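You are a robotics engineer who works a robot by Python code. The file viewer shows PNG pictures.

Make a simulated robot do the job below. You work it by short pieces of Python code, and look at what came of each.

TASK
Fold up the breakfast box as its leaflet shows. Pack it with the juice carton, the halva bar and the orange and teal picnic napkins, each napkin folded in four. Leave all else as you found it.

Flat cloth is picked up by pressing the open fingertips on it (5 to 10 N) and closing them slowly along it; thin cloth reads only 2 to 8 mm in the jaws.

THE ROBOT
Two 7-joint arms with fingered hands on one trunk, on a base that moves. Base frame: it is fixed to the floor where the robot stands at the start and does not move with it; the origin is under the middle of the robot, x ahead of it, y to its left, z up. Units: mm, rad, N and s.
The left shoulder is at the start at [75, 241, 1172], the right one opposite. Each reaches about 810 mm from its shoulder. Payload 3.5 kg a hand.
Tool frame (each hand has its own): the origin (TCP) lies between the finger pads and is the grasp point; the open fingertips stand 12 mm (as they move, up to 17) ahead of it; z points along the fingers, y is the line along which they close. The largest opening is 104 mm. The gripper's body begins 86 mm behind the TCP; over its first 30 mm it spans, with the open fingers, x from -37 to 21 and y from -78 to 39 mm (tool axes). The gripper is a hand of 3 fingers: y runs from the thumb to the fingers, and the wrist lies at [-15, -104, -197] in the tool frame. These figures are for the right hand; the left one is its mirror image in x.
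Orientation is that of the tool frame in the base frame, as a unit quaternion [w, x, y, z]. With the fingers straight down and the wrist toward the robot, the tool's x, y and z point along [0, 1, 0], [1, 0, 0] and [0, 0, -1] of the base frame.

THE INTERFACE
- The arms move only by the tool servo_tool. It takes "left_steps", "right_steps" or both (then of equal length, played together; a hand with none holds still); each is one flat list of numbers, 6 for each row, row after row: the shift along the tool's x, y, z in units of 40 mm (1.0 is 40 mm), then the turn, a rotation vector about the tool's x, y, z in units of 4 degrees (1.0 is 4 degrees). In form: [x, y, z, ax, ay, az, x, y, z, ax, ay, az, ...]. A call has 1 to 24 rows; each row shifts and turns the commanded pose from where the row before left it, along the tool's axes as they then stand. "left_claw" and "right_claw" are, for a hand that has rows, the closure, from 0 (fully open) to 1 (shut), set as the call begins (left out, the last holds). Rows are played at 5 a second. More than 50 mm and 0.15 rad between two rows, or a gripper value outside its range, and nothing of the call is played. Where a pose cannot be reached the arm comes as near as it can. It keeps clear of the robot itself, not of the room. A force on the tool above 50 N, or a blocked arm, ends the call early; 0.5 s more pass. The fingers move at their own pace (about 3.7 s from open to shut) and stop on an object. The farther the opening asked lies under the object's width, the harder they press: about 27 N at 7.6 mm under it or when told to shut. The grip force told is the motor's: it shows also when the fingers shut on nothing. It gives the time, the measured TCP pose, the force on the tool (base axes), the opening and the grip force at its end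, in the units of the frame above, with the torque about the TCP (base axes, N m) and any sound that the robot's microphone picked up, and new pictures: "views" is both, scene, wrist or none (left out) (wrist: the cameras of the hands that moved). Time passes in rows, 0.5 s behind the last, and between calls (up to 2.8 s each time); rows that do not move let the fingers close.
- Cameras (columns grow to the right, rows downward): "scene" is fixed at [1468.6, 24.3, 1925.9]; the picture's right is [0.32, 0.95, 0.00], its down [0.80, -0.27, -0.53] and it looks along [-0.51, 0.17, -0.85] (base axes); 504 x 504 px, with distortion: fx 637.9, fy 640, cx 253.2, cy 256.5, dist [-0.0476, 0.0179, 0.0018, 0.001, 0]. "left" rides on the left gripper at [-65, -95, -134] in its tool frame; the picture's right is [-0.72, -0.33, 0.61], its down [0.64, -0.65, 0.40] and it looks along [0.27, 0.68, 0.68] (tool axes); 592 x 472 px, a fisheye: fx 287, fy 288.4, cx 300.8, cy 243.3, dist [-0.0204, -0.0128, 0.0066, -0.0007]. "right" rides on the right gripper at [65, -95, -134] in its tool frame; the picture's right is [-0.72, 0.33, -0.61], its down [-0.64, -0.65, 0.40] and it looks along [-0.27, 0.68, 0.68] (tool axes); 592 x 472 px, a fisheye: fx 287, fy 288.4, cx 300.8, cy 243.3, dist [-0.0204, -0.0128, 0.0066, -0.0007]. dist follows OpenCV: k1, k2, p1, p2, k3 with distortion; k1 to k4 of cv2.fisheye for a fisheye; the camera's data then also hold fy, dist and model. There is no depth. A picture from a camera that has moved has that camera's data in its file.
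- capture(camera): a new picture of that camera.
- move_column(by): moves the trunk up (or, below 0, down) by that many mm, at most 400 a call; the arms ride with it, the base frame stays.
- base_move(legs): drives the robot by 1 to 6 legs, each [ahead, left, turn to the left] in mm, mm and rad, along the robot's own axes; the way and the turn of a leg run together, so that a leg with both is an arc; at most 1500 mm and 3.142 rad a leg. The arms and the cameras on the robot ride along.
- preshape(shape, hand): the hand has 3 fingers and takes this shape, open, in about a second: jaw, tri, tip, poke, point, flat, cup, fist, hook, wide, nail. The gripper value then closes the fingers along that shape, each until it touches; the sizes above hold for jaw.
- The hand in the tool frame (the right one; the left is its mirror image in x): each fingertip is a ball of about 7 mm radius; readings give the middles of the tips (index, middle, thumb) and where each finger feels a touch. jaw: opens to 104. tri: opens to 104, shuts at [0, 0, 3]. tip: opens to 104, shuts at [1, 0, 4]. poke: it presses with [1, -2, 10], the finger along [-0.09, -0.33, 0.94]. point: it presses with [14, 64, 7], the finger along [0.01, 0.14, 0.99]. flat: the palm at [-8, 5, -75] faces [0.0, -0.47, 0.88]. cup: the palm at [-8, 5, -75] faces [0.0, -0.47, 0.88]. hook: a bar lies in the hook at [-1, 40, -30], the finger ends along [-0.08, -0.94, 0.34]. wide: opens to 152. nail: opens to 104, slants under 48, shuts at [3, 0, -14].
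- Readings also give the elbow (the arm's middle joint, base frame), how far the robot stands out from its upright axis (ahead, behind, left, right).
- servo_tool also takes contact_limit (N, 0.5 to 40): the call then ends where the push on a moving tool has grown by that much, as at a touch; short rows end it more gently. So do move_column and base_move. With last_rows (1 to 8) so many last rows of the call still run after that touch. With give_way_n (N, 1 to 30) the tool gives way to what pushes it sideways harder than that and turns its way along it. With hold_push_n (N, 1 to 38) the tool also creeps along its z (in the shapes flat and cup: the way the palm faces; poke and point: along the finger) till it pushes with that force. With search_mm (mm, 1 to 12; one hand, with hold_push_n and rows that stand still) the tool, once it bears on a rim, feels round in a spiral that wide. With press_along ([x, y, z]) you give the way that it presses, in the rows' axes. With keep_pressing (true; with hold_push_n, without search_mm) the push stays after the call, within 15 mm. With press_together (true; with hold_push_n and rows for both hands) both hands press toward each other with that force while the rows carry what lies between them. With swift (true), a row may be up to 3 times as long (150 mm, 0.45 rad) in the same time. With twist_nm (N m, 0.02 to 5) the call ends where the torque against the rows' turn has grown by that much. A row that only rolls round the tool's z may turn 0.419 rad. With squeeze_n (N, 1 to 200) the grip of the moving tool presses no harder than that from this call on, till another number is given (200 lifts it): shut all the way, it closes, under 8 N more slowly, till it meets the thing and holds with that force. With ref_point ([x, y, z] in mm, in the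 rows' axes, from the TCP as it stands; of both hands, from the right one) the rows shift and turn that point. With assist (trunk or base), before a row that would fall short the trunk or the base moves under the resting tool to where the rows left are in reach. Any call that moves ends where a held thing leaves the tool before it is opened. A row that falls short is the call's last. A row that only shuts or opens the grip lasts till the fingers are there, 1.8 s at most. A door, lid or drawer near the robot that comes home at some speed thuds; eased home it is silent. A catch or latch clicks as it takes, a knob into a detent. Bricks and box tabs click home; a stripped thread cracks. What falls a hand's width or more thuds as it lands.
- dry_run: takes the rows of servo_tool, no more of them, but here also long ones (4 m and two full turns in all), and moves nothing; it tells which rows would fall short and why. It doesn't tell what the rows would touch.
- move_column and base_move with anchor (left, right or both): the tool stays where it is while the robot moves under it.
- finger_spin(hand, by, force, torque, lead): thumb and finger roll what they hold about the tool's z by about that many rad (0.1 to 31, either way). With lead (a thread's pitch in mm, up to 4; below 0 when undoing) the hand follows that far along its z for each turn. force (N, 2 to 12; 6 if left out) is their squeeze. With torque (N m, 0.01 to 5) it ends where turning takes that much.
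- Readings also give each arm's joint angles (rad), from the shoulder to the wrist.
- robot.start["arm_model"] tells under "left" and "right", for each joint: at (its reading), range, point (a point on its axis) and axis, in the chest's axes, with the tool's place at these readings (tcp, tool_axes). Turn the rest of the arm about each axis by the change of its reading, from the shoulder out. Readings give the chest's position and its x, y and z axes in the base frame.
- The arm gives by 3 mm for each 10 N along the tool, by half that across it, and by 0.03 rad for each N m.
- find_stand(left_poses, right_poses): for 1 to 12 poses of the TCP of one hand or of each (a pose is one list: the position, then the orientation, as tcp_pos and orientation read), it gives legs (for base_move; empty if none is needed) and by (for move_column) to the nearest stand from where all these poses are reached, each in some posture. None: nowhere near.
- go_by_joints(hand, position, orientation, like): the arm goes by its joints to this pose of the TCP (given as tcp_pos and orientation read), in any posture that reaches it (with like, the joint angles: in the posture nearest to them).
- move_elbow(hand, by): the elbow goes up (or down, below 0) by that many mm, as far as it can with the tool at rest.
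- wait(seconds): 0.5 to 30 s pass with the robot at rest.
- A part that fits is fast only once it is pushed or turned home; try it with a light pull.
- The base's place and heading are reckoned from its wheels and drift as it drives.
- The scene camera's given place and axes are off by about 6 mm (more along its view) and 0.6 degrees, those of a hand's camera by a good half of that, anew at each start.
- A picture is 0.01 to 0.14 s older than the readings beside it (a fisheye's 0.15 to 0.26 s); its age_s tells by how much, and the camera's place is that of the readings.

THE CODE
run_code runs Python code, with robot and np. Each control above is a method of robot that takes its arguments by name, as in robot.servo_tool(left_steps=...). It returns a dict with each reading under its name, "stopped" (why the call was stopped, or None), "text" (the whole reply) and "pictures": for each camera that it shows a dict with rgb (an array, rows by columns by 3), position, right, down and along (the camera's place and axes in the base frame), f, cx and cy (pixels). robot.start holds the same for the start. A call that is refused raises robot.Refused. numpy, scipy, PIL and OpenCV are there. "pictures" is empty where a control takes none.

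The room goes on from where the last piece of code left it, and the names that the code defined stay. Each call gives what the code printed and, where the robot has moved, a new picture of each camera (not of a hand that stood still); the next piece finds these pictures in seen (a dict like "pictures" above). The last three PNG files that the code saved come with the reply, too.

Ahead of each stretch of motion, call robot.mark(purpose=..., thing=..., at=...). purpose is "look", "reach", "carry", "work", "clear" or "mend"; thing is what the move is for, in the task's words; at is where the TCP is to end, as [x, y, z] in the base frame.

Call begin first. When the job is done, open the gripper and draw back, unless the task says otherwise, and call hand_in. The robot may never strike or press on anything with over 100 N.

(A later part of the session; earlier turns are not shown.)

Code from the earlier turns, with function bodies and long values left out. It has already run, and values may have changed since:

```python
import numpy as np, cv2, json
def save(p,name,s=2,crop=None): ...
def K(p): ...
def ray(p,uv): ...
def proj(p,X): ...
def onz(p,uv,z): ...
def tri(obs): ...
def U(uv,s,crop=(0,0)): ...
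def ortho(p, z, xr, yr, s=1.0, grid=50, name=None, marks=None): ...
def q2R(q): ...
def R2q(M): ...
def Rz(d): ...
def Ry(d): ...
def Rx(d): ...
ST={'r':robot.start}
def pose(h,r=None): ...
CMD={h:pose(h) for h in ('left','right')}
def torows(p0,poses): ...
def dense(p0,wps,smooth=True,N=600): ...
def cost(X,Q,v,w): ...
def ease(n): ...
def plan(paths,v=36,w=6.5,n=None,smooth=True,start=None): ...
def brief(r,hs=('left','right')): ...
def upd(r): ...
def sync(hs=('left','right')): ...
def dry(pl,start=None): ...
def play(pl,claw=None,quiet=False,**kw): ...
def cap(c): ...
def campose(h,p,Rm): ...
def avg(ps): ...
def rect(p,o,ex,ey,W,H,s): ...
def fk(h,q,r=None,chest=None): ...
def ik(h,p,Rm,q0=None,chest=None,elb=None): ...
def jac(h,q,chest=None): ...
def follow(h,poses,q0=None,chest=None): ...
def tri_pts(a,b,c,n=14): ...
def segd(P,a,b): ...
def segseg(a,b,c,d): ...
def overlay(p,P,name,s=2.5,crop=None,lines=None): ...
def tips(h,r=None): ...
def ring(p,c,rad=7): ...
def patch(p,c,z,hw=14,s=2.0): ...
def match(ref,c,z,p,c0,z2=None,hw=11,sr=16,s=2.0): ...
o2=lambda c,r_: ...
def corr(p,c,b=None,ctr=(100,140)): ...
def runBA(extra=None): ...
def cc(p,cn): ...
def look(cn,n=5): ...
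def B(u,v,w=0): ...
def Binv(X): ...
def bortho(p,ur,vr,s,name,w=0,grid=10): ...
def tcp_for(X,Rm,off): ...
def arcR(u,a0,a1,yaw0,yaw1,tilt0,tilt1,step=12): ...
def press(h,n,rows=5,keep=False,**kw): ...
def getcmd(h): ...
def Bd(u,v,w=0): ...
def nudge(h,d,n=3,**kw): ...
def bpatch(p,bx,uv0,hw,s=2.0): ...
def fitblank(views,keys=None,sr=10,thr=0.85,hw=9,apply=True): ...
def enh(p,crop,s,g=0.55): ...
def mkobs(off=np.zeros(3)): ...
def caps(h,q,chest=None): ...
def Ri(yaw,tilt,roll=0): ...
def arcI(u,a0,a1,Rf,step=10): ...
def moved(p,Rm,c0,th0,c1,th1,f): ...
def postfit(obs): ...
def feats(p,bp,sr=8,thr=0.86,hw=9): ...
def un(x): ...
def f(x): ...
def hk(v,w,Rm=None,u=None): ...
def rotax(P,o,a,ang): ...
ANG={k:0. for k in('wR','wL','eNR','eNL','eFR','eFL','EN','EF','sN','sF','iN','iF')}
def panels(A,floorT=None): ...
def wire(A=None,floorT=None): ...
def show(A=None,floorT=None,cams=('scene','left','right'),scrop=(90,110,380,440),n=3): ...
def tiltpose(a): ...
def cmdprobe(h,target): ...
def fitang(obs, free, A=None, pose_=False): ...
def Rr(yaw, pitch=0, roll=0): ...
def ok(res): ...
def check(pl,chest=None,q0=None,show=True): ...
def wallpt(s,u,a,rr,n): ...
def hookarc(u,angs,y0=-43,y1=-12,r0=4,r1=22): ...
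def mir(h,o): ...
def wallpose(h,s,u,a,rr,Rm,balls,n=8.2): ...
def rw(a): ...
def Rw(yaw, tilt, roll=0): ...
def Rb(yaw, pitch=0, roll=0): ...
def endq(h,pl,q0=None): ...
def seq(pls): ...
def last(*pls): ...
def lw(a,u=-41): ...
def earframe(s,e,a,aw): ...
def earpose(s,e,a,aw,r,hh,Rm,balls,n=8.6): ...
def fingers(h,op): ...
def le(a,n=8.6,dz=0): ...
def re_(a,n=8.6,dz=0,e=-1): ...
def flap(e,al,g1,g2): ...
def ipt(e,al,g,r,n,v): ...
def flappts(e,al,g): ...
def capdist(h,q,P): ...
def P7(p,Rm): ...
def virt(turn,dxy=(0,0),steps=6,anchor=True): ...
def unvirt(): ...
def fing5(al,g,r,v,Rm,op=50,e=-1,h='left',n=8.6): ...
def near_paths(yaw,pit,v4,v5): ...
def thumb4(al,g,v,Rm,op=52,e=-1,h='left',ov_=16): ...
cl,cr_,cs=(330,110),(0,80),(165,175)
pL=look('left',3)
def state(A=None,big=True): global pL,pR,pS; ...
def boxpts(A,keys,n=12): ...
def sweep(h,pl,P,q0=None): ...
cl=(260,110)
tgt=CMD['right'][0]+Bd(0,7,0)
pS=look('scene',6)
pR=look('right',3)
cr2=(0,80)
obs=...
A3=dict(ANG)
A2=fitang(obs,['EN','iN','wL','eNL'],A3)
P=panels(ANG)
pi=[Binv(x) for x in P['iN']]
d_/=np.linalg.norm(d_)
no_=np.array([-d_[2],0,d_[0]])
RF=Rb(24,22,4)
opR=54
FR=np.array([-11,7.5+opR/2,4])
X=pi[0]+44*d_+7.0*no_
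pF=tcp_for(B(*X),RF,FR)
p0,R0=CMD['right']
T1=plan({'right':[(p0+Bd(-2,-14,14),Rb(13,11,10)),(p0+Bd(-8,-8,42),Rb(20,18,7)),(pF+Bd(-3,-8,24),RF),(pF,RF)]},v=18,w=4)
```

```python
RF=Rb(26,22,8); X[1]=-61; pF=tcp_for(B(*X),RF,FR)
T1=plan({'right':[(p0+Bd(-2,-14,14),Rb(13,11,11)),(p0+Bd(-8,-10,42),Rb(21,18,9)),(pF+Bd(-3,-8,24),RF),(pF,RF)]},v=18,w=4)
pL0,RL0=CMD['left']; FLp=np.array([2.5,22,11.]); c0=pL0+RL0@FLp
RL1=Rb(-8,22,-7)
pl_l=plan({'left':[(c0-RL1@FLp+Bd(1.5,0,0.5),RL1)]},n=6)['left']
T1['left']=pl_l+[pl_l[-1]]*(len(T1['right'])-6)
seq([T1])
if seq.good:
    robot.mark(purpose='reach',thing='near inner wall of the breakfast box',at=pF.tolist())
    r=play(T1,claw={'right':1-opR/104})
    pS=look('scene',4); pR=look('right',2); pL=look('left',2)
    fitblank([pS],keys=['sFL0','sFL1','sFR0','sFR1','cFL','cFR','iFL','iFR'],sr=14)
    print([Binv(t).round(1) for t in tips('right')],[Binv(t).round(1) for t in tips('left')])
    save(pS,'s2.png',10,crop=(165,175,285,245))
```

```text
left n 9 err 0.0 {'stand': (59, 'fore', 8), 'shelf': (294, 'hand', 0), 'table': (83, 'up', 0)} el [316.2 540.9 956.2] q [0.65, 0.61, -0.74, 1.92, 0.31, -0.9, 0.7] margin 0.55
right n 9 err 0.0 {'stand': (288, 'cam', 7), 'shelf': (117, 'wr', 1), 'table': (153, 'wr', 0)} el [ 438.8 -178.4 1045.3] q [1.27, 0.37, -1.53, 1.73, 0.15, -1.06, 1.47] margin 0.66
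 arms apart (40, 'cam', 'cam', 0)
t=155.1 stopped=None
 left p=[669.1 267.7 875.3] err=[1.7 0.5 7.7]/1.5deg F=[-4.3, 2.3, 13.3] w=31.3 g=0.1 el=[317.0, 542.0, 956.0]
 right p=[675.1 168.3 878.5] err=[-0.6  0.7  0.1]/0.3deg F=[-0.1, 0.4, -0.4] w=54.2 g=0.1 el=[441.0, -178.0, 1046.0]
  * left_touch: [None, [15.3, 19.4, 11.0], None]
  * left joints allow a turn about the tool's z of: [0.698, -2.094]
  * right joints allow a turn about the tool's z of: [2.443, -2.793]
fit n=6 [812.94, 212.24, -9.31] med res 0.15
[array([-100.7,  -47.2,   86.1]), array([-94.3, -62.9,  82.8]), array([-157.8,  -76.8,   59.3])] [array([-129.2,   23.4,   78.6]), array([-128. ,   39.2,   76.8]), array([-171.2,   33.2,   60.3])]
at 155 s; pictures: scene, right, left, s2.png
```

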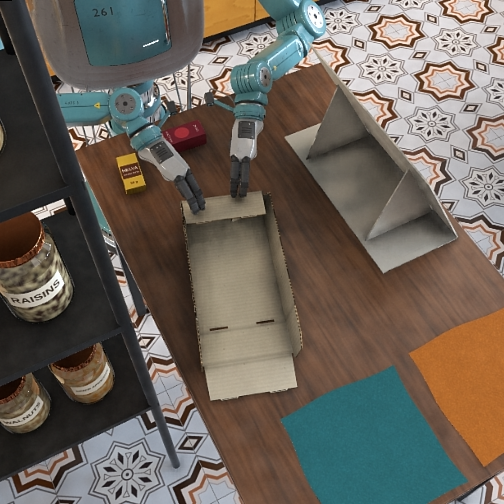

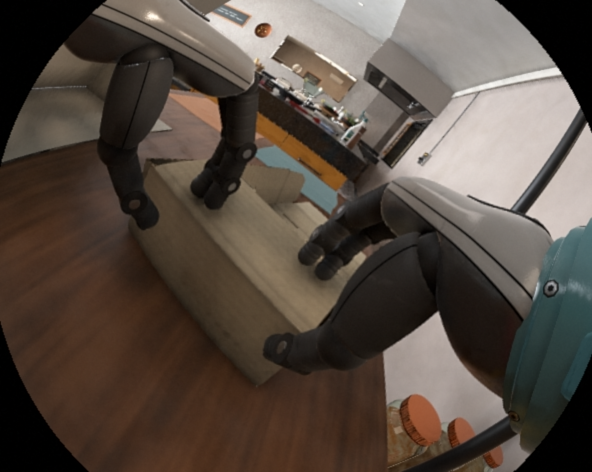

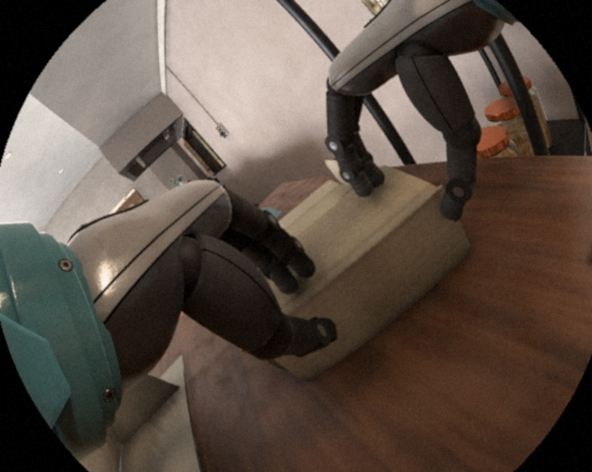

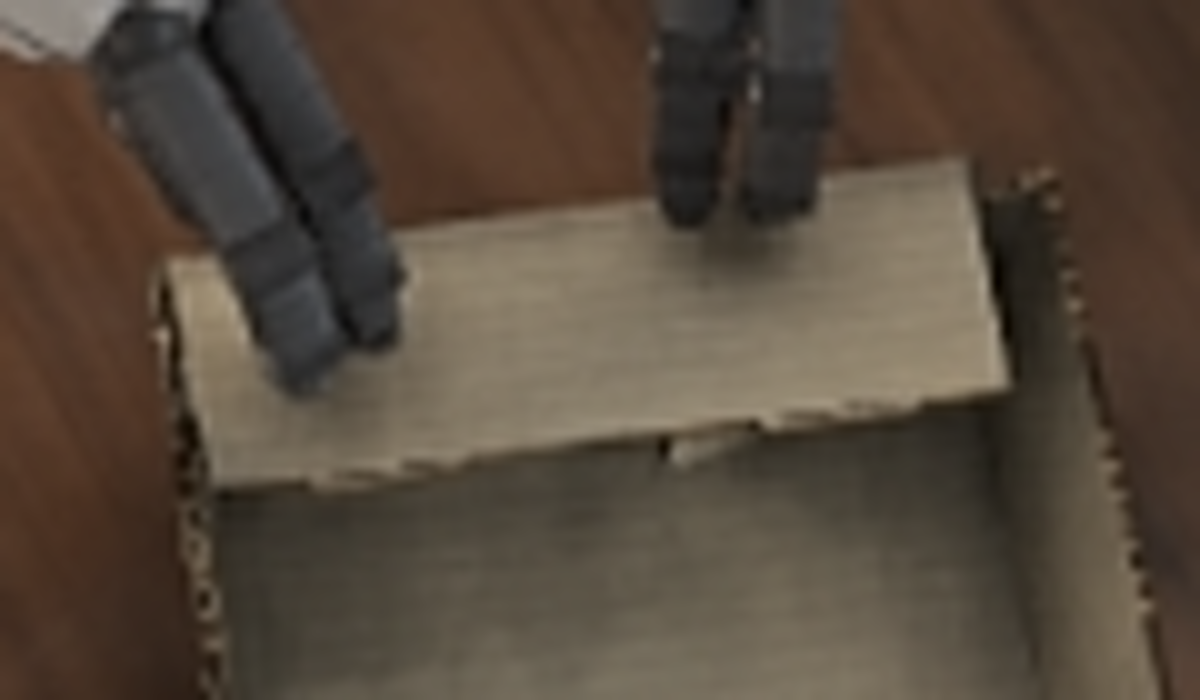

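```python
IXl=np.array([-6,24.5,4.]); RWl=Rb(2,12,-5)
pL0,RL0=CMD['left']
wp=[(pL0+Bd(0,2,32),Rb(-5,20,-6)),(tcp_for(B(-112,80,102),Rb(2,16,-4),IXl),Rb(2,16,-4)),(tcp_for(B(-98,118,84),RWl,IXl),RWl),(tcp_for(B(-97,116,53),RWl,IXl),RWl)]
pl_l=plan({'left':wp},v=22,w=4)['left']
pl_r=plan({'right':[(CMD['right'][0]+Bd(2,0,-4.5),None)]},n=2)['right']
U1={'left':[CMD['left']]+pl_l,'right':pl_r+[pl_r[-1]]*(len(pl_l)-1)}
U2=plan({'left':[(tcp_for(B(-97,91.5,53),RWl,IXl),RWl)]},start=last(U1),n=5)
seq([U1,U2])
for p,R_ in U1['left']: print([Binv(p+R_@np.array(b)).round(0).tolist() for b in (IXl,[0,-25,3])])
if seq.good:
    robot.mark(purpose='reach',thing='left long wall of the breakfast box',at=wp[-1][0].tolist())
    r=play(U1,claw={'left':1-35/104})
    pS=look('scene',4); pR=look('right',2); pL=look('left',2)
    fitblank([pS,pL],keys=['sFL0','sFL1','sFR0','sFR1','cFL','cFR','iFL','iFR'],sr=14)
    print([Binv(t).round(1) for t in tips('right')],[Binv(t).round(1) for t in tips('left')])
    save(pS,'s2.png',10,crop=(165,175,285,245)); save(pL,'l.png',2.4)
```

```text
left n 11 err 0.0 {'stand': (-6, 'fore', 8), 'shelf': (301, 'fing', 1), 'table': (100, 'up', 0)} el [340.3 546.6 978.6] q [0.77, 0.63, -0.69, 1.7, 0.48, -1.02, 0.62] margin 0.53
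right n 11 err 0.0 {'stand': (290, 'cam', 0), 'shelf': (144, 'fore', 1), 'table': (149, 'wr', 10)} el [ 438.8 -177.6 1045.8] q [1.27, 0.36, -1.54, 1.71, 0.14, -1.05, 1.48] margin 0.76
 arms apart (35, 'cam', 'cam', 3)
left n 5 err 0.0 {'stand': (6, 'fore', 0), 'shelf': (334, 'cam', 4), 'table': (116, 'up', 4)} el [345.1 533.6 972.3] q [0.77, 0.58, -0.71, 1.72, 0.42, -1.07, 0.66] margin 0.79
 arms apart (72, 'cam', 'cam', 4)
[[-129.0, 22.0, 71.0], [-175.0, 33.0, 53.0]]
[[-129.0, 22.0, 79.0], [-175.0, 33.0, 61.0]]
[[-129.0, 23.0, 95.0], [-175.0, 33.0, 78.0]]
[[-127.0, 31.0, 102.0], [-174.0, 38.0, 87.0]]
[[-121.0, 52.0, 102.0], [-168.0, 57.0, 88.0]]
[[-115.0, 72.0, 102.0], [-162.0, 76.0, 89.0]]
[[-108.0, 92.0, 100.0], [-156.0, 95.0, 88.0]]
[[-101.0, 110.0, 93.0], [-150.0, 114.0, 82.0]]
[[-98.0, 118.0, 76.0], [-146.0, 121.0, 66.0]]
[[-97.0, 117.0, 60.0], [-146.0, 120.0, 50.0]]
[[-97.0, 116.0, 53.0], [-146.0, 119.0, 43.0]]
at 155 s; pictures: none, as the robot has not moved
```

```python
for yw,pt in [(18,16),(22,16),(22,22)]:
    RWl=Rb(yw,pt,0)
    Rm1=Rb(yw*0.55,20,-2)
    wp=[(pL0+Bd(0,2,32),Rb(-5,22,-6)),(tcp_for(B(-118,80,104),Rm1,IXl),Rm1),(tcp_for(B(-113,116,84),RWl,IXl),RWl),(tcp_for(B(-113,114,54),RWl,IXl),RWl)]
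    pl_l=plan({'left':wp},v=22,w=4)['left']
    U1={'left':[CMD['left']]+pl_l,'right':pl_r+[pl_r[-1]]*(len(pl_l)-1)}
    U2=plan({'left':[(tcp_for(B(-113,91.5,54),RWl,IXl),RWl)]},start=last(U1),n=5)
    print(yw,pt); seq([U1,U2]); p,R_=U2['left'][-1]; print([Binv(p+R_@np.array(b)).round(0).tolist() for b in (IXl,[0,-25,3])])
```

```text
18 16
left n 12 err 0.0 {'stand': (50, 'fore', 8), 'shelf': (301, 'fing', 0), 'table': (93, 'up', 11)} el [332.3 513.1 949. ] q [0.68, 0.5, -0.7, 1.83, 0.02, -1.3, 0.91] margin 0.51
right n 12 err 0.0 {'stand': (290, 'cam', 0), 'shelf': (144, 'fore', 1), 'table': (149, 'wr', 11)} el [ 438.8 -177.6 1045.8] q [1.27, 0.36, -1.54, 1.71, 0.14, -1.05, 1.48] margin 0.76
 arms apart (30, 'cam', 'cam', 4)
left n 5 err 0.0 {'stand': (64, 'fore', 0), 'shelf': (289, 'cam', 4), 'table': (88, 'up', 4)} el [337.  498.6 944.5] q [0.69, 0.45, -0.73, 1.83, -0.02, -1.34, 0.93] margin 0.67
 arms apart (19, 'cam', 'cam', 4)
[[-113.0, 91.0, 54.0], [-160.0, 82.0, 41.0]]
22 16
left n 13 err 0.0 {'stand': (56, 'fore', 2), 'shelf': (296, 'cam', 12), 'table': (89, 'up', 12)} el [335.6 502.  945.2] q [0.69, 0.46, -0.7, 1.82, -0.04, -1.36, 0.96] margin 0.50
right n 13 err 0.0 {'stand': (290, 'cam', 0), 'shelf': (144, 'fore', 1), 'table': (149, 'wr', 12)} el [ 438.8 -177.6 1045.8] q [1.27, 0.36, -1.54, 1.71, 0.14, -1.05, 1.48] margin 0.76
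 arms apart (27, 'cam', 'cam', 4)
left n 5 err 0.0 {'stand': (72, 'fore', 0), 'shelf': (277, 'cam', 4), 'table': (85, 'up', 4)} el [340.2 487.3 941.3] q [0.69, 0.41, -0.73, 1.81, -0.08, -1.4, 0.97] margin 0.61
 arms apart (13, 'cam', 'cam', 4)
[[-113.0, 91.0, 54.0], [-160.0, 79.0, 41.0]]
22 22
left n 13 err 0.0 {'stand': (56, 'fore', 2), 'shelf': (298, 'cam', 12), 'table': (82, 'up', 12)} el [322.1 504.6 937.6] q [0.63, 0.48, -0.73, 1.84, -0.18, -1.28, 1.02] margin 0.51
right n 13 err 0.0 {'stand': (290, 'cam', 0), 'shelf': (144, 'fore', 1), 'table': (149, 'wr', 12)} el [ 438.8 -177.6 1045.8] q [1.27, 0.36, -1.54, 1.71, 0.14, -1.05, 1.48] margin 0.76
 arms apart (28, 'cam', 'cam', 4)
left n 5 err 0.0 {'stand': (86, 'fore', 0), 'shelf': (279, 'cam', 4), 'table': (77, 'up', 4)} el [326.4 489.4 933.1] q [0.64, 0.42, -0.75, 1.84, -0.22, -1.32, 1.03] margin 0.67
 arms apart (10, 'cam', 'cam', 4)
[[-113.0, 91.0, 54.0], [-158.0, 80.0, 36.0]]
at 155 s; pictures: none, as the robot has not moved
```

```python
yw,pt=13,16
RWl=Rb(yw,pt,-1); Rm1=Rb(7,20,-2)
wp=[(pL0+Bd(0,2,32),Rb(-5,22,-6)),(tcp_for(B(-118,80,104),Rm1,IXl),Rm1),(tcp_for(B(-110,116,84),RWl,IXl),RWl),(tcp_for(B(-110,114,54),RWl,IXl),RWl)]
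pl_l=plan({'left':wp},v=22,w=4)['left']
U1={'left':[CMD['left']]+pl_l,'right':pl_r+[pl_r[-1]]*(len(pl_l)-1)}
U2=plan({'left':[(tcp_for(B(-110,91.5,54),RWl,IXl),RWl)]},start=last(U1),n=5)
seq([U1,U2])
if seq.good:
    robot.mark(purpose='reach',thing='left long wall of the breakfast box',at=wp[-1][0].tolist())
    r=play(U1,claw={'left':1-35/104})
    pS=look('scene',4); pR=look('right',2); pL=look('left',2)
    fitblank([pS,pL],keys=['sFL0','sFL1','sFR0','sFR1','cFL','cFR','iFL','iFR'],sr=14)
    print([Binv(t).round(1) for t in tips('right')],[Binv(t).round(1) for t in tips('left')])
    save(pS,'s2.png',10,crop=(165,175,285,245)); save(pL,'l.png',2.4)
```

```text
left n 11 err 0.0 {'stand': (39, 'fore', 8), 'shelf': (301, 'fing', 0), 'table': (99, 'up', 10)} el [329.2 526.  954.7] q [0.68, 0.55, -0.69, 1.82, 0.11, -1.2, 0.85] margin 0.51
right n 11 err 0.0 {'stand': (290, 'cam', 0), 'shelf': (144, 'fore', 1), 'table': (149, 'wr', 10)} el [ 438.8 -177.6 1045.8] q [1.27, 0.36, -1.54, 1.71, 0.14, -1.05, 1.48] margin 0.76
 arms apart (31, 'cam', 'cam', 3)
left n 5 err 0.0 {'stand': (51, 'fore', 0), 'shelf': (305, 'cam', 4), 'table': (93, 'up', 4)} el [333.9 512.  949.5] q [0.69, 0.5, -0.71, 1.83, 0.07, -1.24, 0.87] margin 0.68
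 arms apart (31, 'cam', 'cam', 4)
t=159.4 stopped=None
 left p=[696.9 346.8 854.6] err=[-0.9 -0.1  0.8]/0.4deg F=[0.5, -0.5, -0.4] w=33.5 g=0.0 el=[329.0, 526.0, 953.0]
 right p=[678.1 168.  874.4] err=[0.4 0.7 0.5]/0.6deg F=[-1.3, -0.2, 3.1] w=53.9 g=0.1 el=[440.0, -177.0, 1044.0]
  * right_touch: [None, [-14.3, 34.7, 11.9], None]
  * left joints allow a turn about the tool's z of: [3.491, -2.967]
  * right joints allow a turn about the tool's z of: [2.443, -2.618]
fit n=9 [818.46, 209.79, -9.6] med res 0.24
[array([-103.4,  -46.1,   82.2]), array([-95.4, -61.4,  79.5]), array([-160.1,  -75.8,   55.1])] [array([-117.4,  114.7,   54.1]), array([-121. ,  131.5,   55.1]), array([-165.3,  109.3,   42.7])]
at 159 s; pictures: scene, right, left, s2.png, l.png
```

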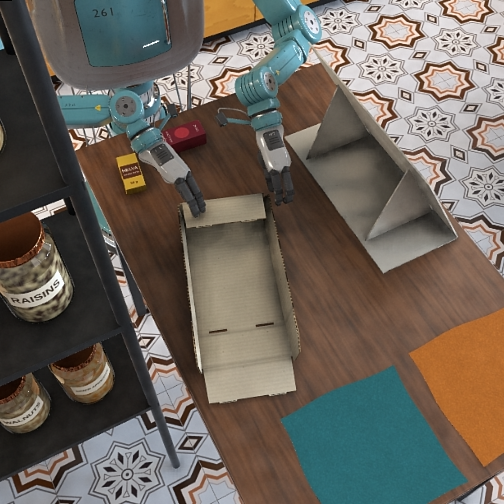

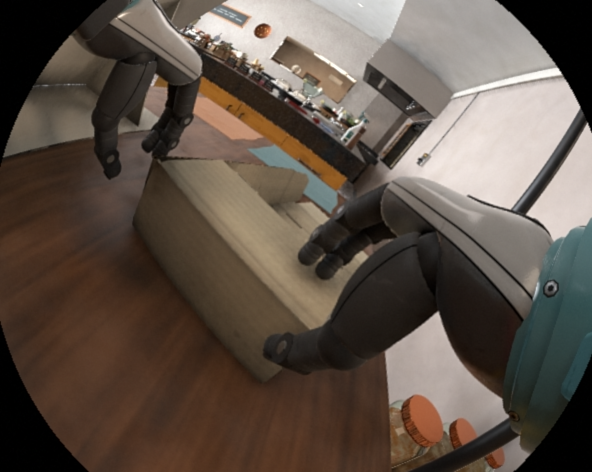

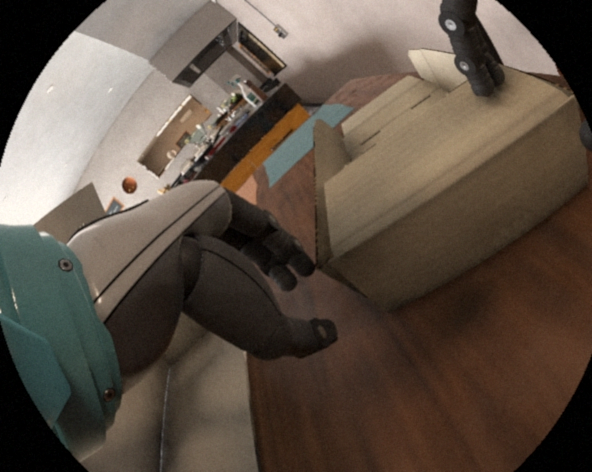

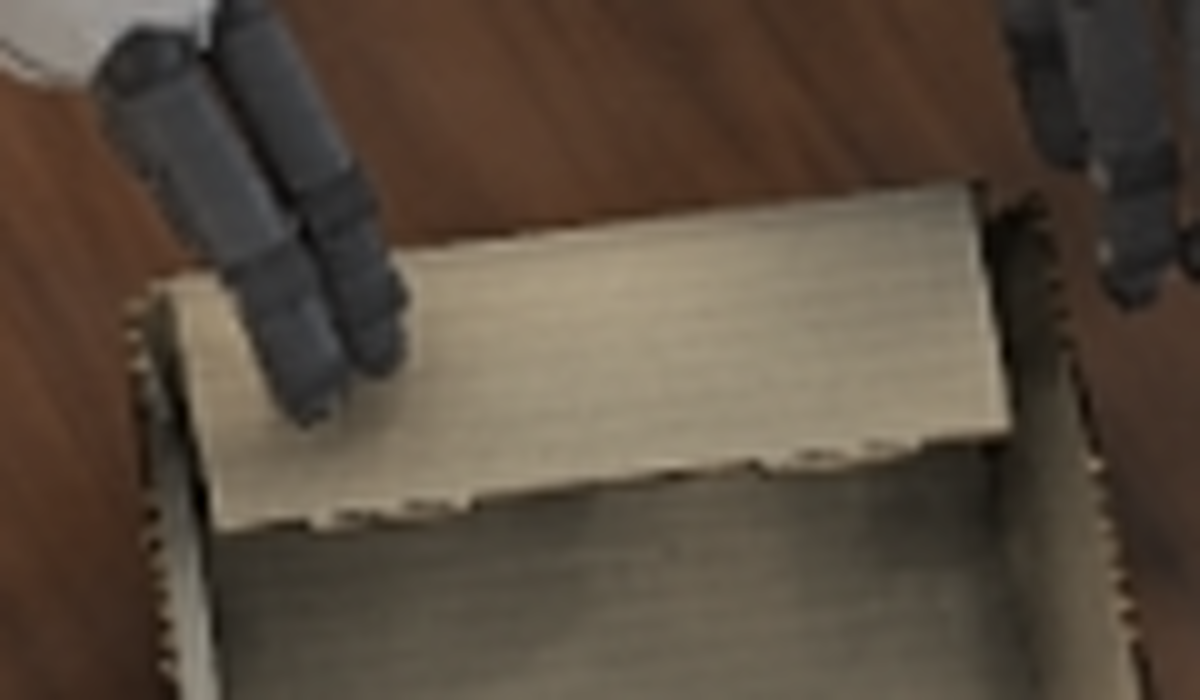

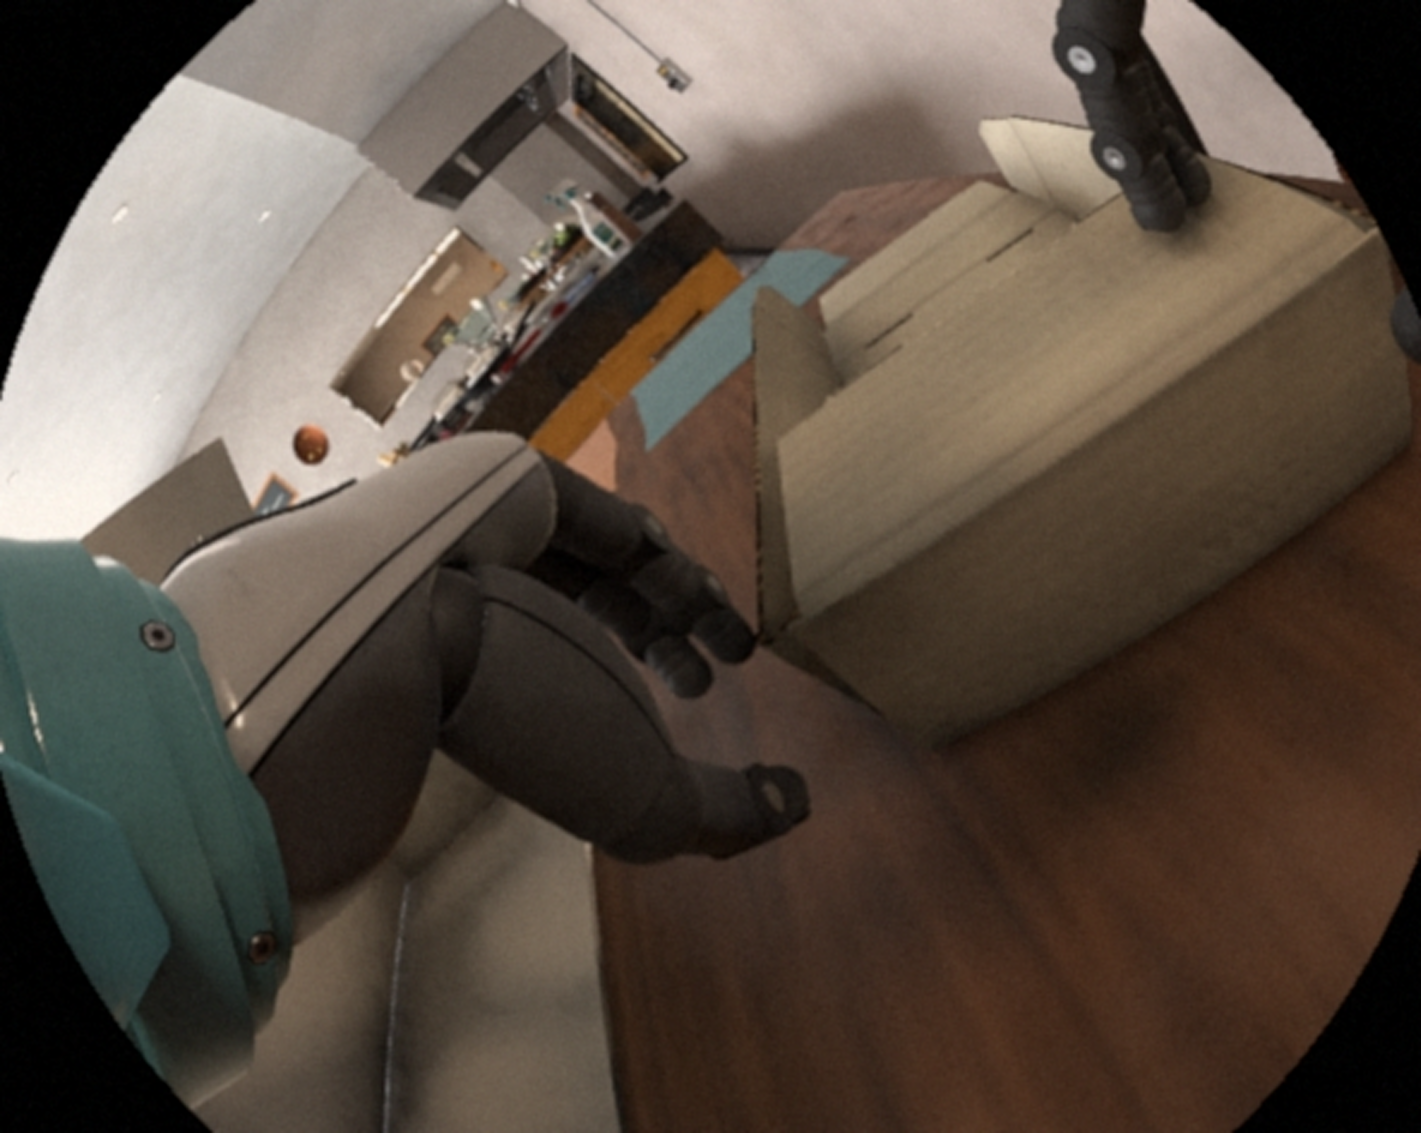

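```python
cs2=(165,175)
obs=[(pL,'iN',2,U((778,440),2.4)),(pL,'EN',2,U((790,625),2.4)),(pL,'wL',3,U((762,640),2.4)),(pL,'EN',1,U((1378,233),2.4)),(pL,'iN',1,U((1205,157),2.4)),
     (pS,'iN',2,U((1010,432),10,cs2)),(pS,'iN',1,U((217,530),10,cs2)),(pS,'EN',1,U((155,283),10,cs2)),(pS,'wR',3,U((132,303),10,cs2)),(pS,'wL',3,U((1045,205),10,cs2))]
A2=fitang(obs,['EN','iN','sN','wL','wR'],dict(ANG))
print(np.round([Binv(x) for x in panels(A2)['iN']],1))
for e_ in (95,105,110,115):
    A2['eNL']=e_; print(e_,Binv(panels(A2)['eNL'][4]).round(1),(proj(pS,panels(A2)['eNL'][2])-cs2)*10)
```

```text
{'EN': np.float64(90.7), 'iN': np.float64(41.4), 'sN': np.float64(43.8), 'wL': np.float64(79.8), 'wR': np.float64(84.7)} res [0.2, 1.7, 0.9, 1.1, 0.1, 0.6, -3.3, 1.8, -6.1, -0.1, -0.1, -0.5, -0.4, -0.3, -0.5, 0.7, -0.1, -0.5, -1.3, -1.6] [818.5 209.8 802.8] -9.6
[[-132.5  -84.    68.5]
 [ -69.1  -81.    73.1]
 [ -69.1   81.    73.1]
 [-132.5   84.    68.5]]
95 [-130.6   40.7   67.8] [[609.9 386.1]]
105 [-120.9   42.4   67.5] [[630.2 439. ]]
110 [-116.1   43.9   67.2] [[644.6 464.7]]
115 [-111.6   45.7   66.9] [[661.5 489.7]]
at 159 s; pictures: none, as the robot has not moved
```

```python
ANG.update(A2); ANG.update(eNL=100,eNR=90)
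tg=tcp_for(B(-112,91.5,54),RWl,IXl)
U2=plan({'left':[(tg,RWl)]},n=5); seq([U2])
if seq.good:
    robot.mark(purpose='work',thing='left long wall of the breakfast box',at=tg.tolist())
    r=play(U2,contact_limit=7)
    pS=look('scene',4); pR=look('right',2); pL=look('left',2)
    fitblank([pS,pL],keys=['sFL0','sFL1','sFR0','sFR1','cFL','cFR','iFL','iFR'],sr=14)
    print([Binv(t).round(1) for t in tips('right')],[Binv(t).round(1) for t in tips('left')])
    save(pS,'s2.png',10,crop=(165,175,285,245)); save(pL,'l.png',2.4)
```

```text
left n 5 err 0.0 {'stand': (51, 'fore', 0), 'shelf': (302, 'cam', 4), 'table': (93, 'up', 4)} el [337.2 509.2 948.9] q [0.7, 0.49, -0.71, 1.82, 0.07, -1.24, 0.87] margin 0.68
 arms apart (31, 'cam', 'cam', 4)
t=161.0 stopped=None
 left p=[697.4 323.2 854.2] err=[-0.9  0.2  0.4]/0.4deg F=[0.4, 1.0, -0.6] w=35.6 g=0.0 el=[337.0, 508.0, 948.0]
 right p=[678.8 167.5 873.5] err=[ 1.1  0.2 -0.4]/0.5deg F=[-0.2, -0.7, 1.9] w=54.2 g=0.0 el=[440.0, -177.0, 1044.0]
  * left_touch: [[-11.7, 25.1, 0.1], None, None]
  * right_touch: [None, [-15.3, 34.3, 11.0], None]
  * left joints allow a turn about the tool's z of: [3.491, -2.793]
fit n=11 [819.03, 208.0, -9.83] med res 0.30
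[array([-103.3,  -45.2,   81.2]), array([-95.3, -60.4,  78.6]), array([-159.9,  -75.2,   54.2])] [array([-113.3,   92.1,   55. ]), array([-118. ,  109.6,   54.6]), array([-162.1,   87.1,   42.3])]
at 161 s; pictures: scene, left, s2.png, l.png
```

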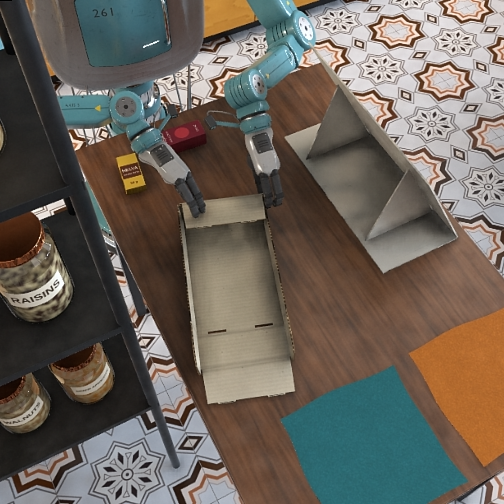

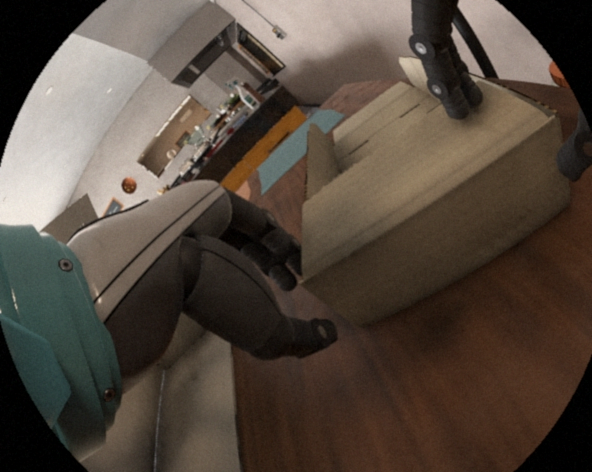

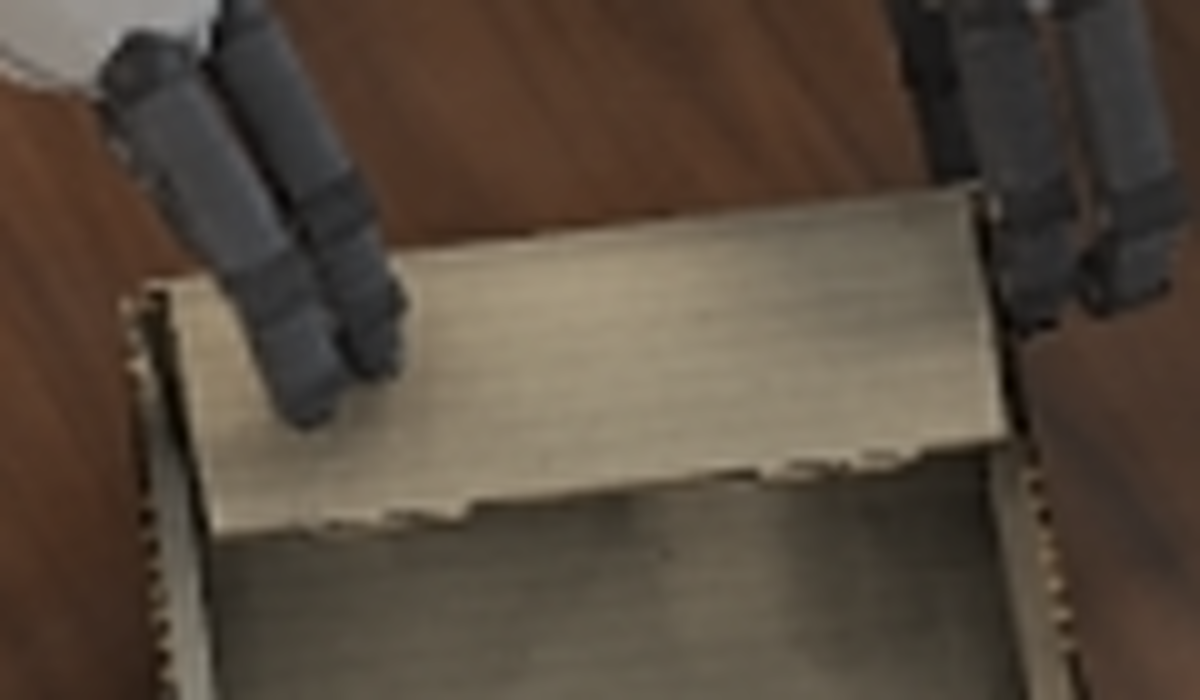

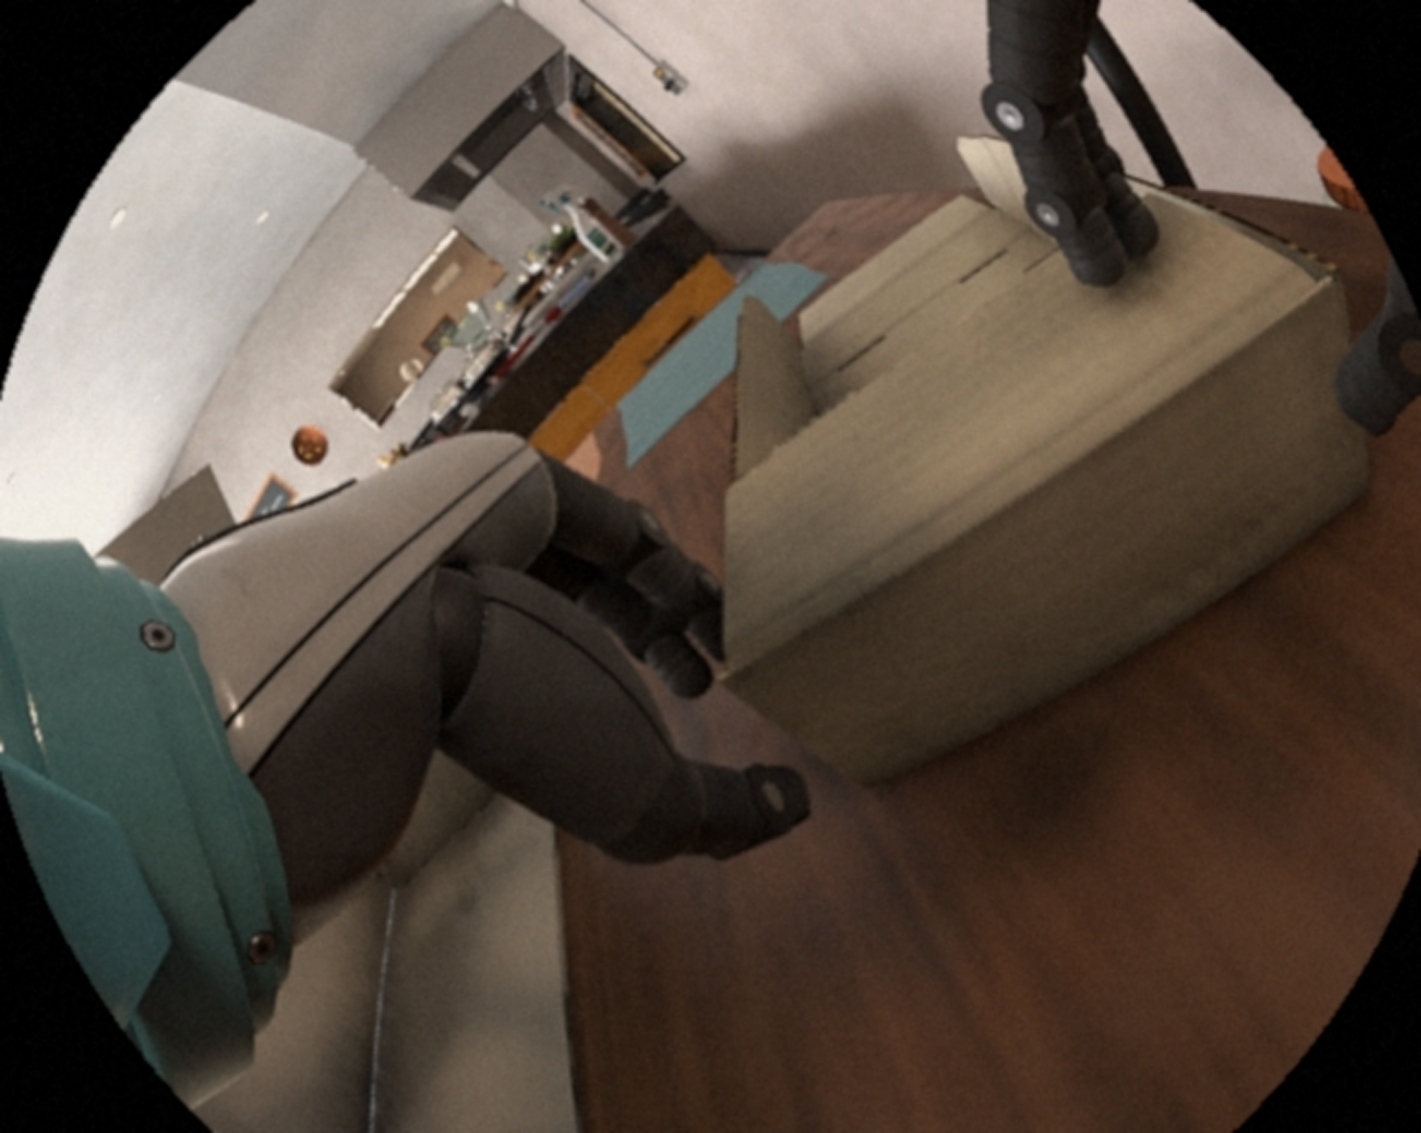

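```python
import inspect
ANG['wL']=90; ANG['eNL']=90
P=show(ANG)
np.set_printoptions(precision=2,suppress=True)
print([Binv(t).round(1) for t in tips('right')],[Binv(t).round(1) for t in tips('left')])
print(ST['r']['text'])
```

```text
[array([-103.3,  -45.2,   81.2]), array([-95.3, -60.4,  78.6]), array([-159.9,  -75.2,   54.2])] [array([-113.3,   92.1,   55. ]), array([-118. ,  109.6,   54.6]), array([-162.1,   87.1,   42.3])]
time_s: 161.0
left_tcp_pos: [697.4, 323.2, 854.2]
left_orientation: [0.1, 0.675, 0.724, 0.098]
left_wrist_force: [0.4, 1.0, -0.6]
left_wrist_torque: [0.01, 0.1, 0.09]
left_width: 35.6
left_grasp_force: 0.0
left_shape: jaw
left_fingertips: [[-6.9, 25.3, 3.6], [11.2, 24.9, 3.7], [0.0, -24.9, 2.3]]
left_touch: [[-11.7, 25.1, 0.1], -, -]
left_joint angles: [0.693, 0.487, -0.71, 1.824, 0.054, -1.251, 0.864]
left_elbow: [337.0, 508.0, 948.0]
right_tcp_pos: [678.8, 167.5, 873.5]
right_orientation: [0.064, 0.602, 0.772, 0.195]
right_wrist_force: [-0.2, -0.7, 1.9]
right_wrist_torque: [-0.04, -0.15, -0.06]
right_width: 54.2
right_grasp_force: 0.0
right_shape: jaw
right_fingertips: [[6.2, 34.5, 3.7], [-11.2, 35.0, 4.2], [-0.2, -34.8, 3.6]]
right_touch: [-, [-15.3, 34.3, 11.0], -]
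right_joint angles: [1.264, 0.363, -1.538, 1.714, 0.129, -1.054, 1.487]
right_elbow: [440.0, -177.0, 1044.0]
left joints allow a turn about the tool's z of: [3.491, -2.793]
trunk travel left (down, up): [-270.0, 484.0]
robot x, y, heading: [100.6, 140.2, 0.001]
stands out: [650.0, 240.0, 440.0, 380.0]
chest position: [157.4, 143.0, 1175.7]
chest axes: [[0.9883, 0.0011, -0.1528], [-0.0011, 1.0, -0.0001], [0.1528, 0.0002, 0.9883]]
at 161 s; pictures: s.png, l.png, r.png
```

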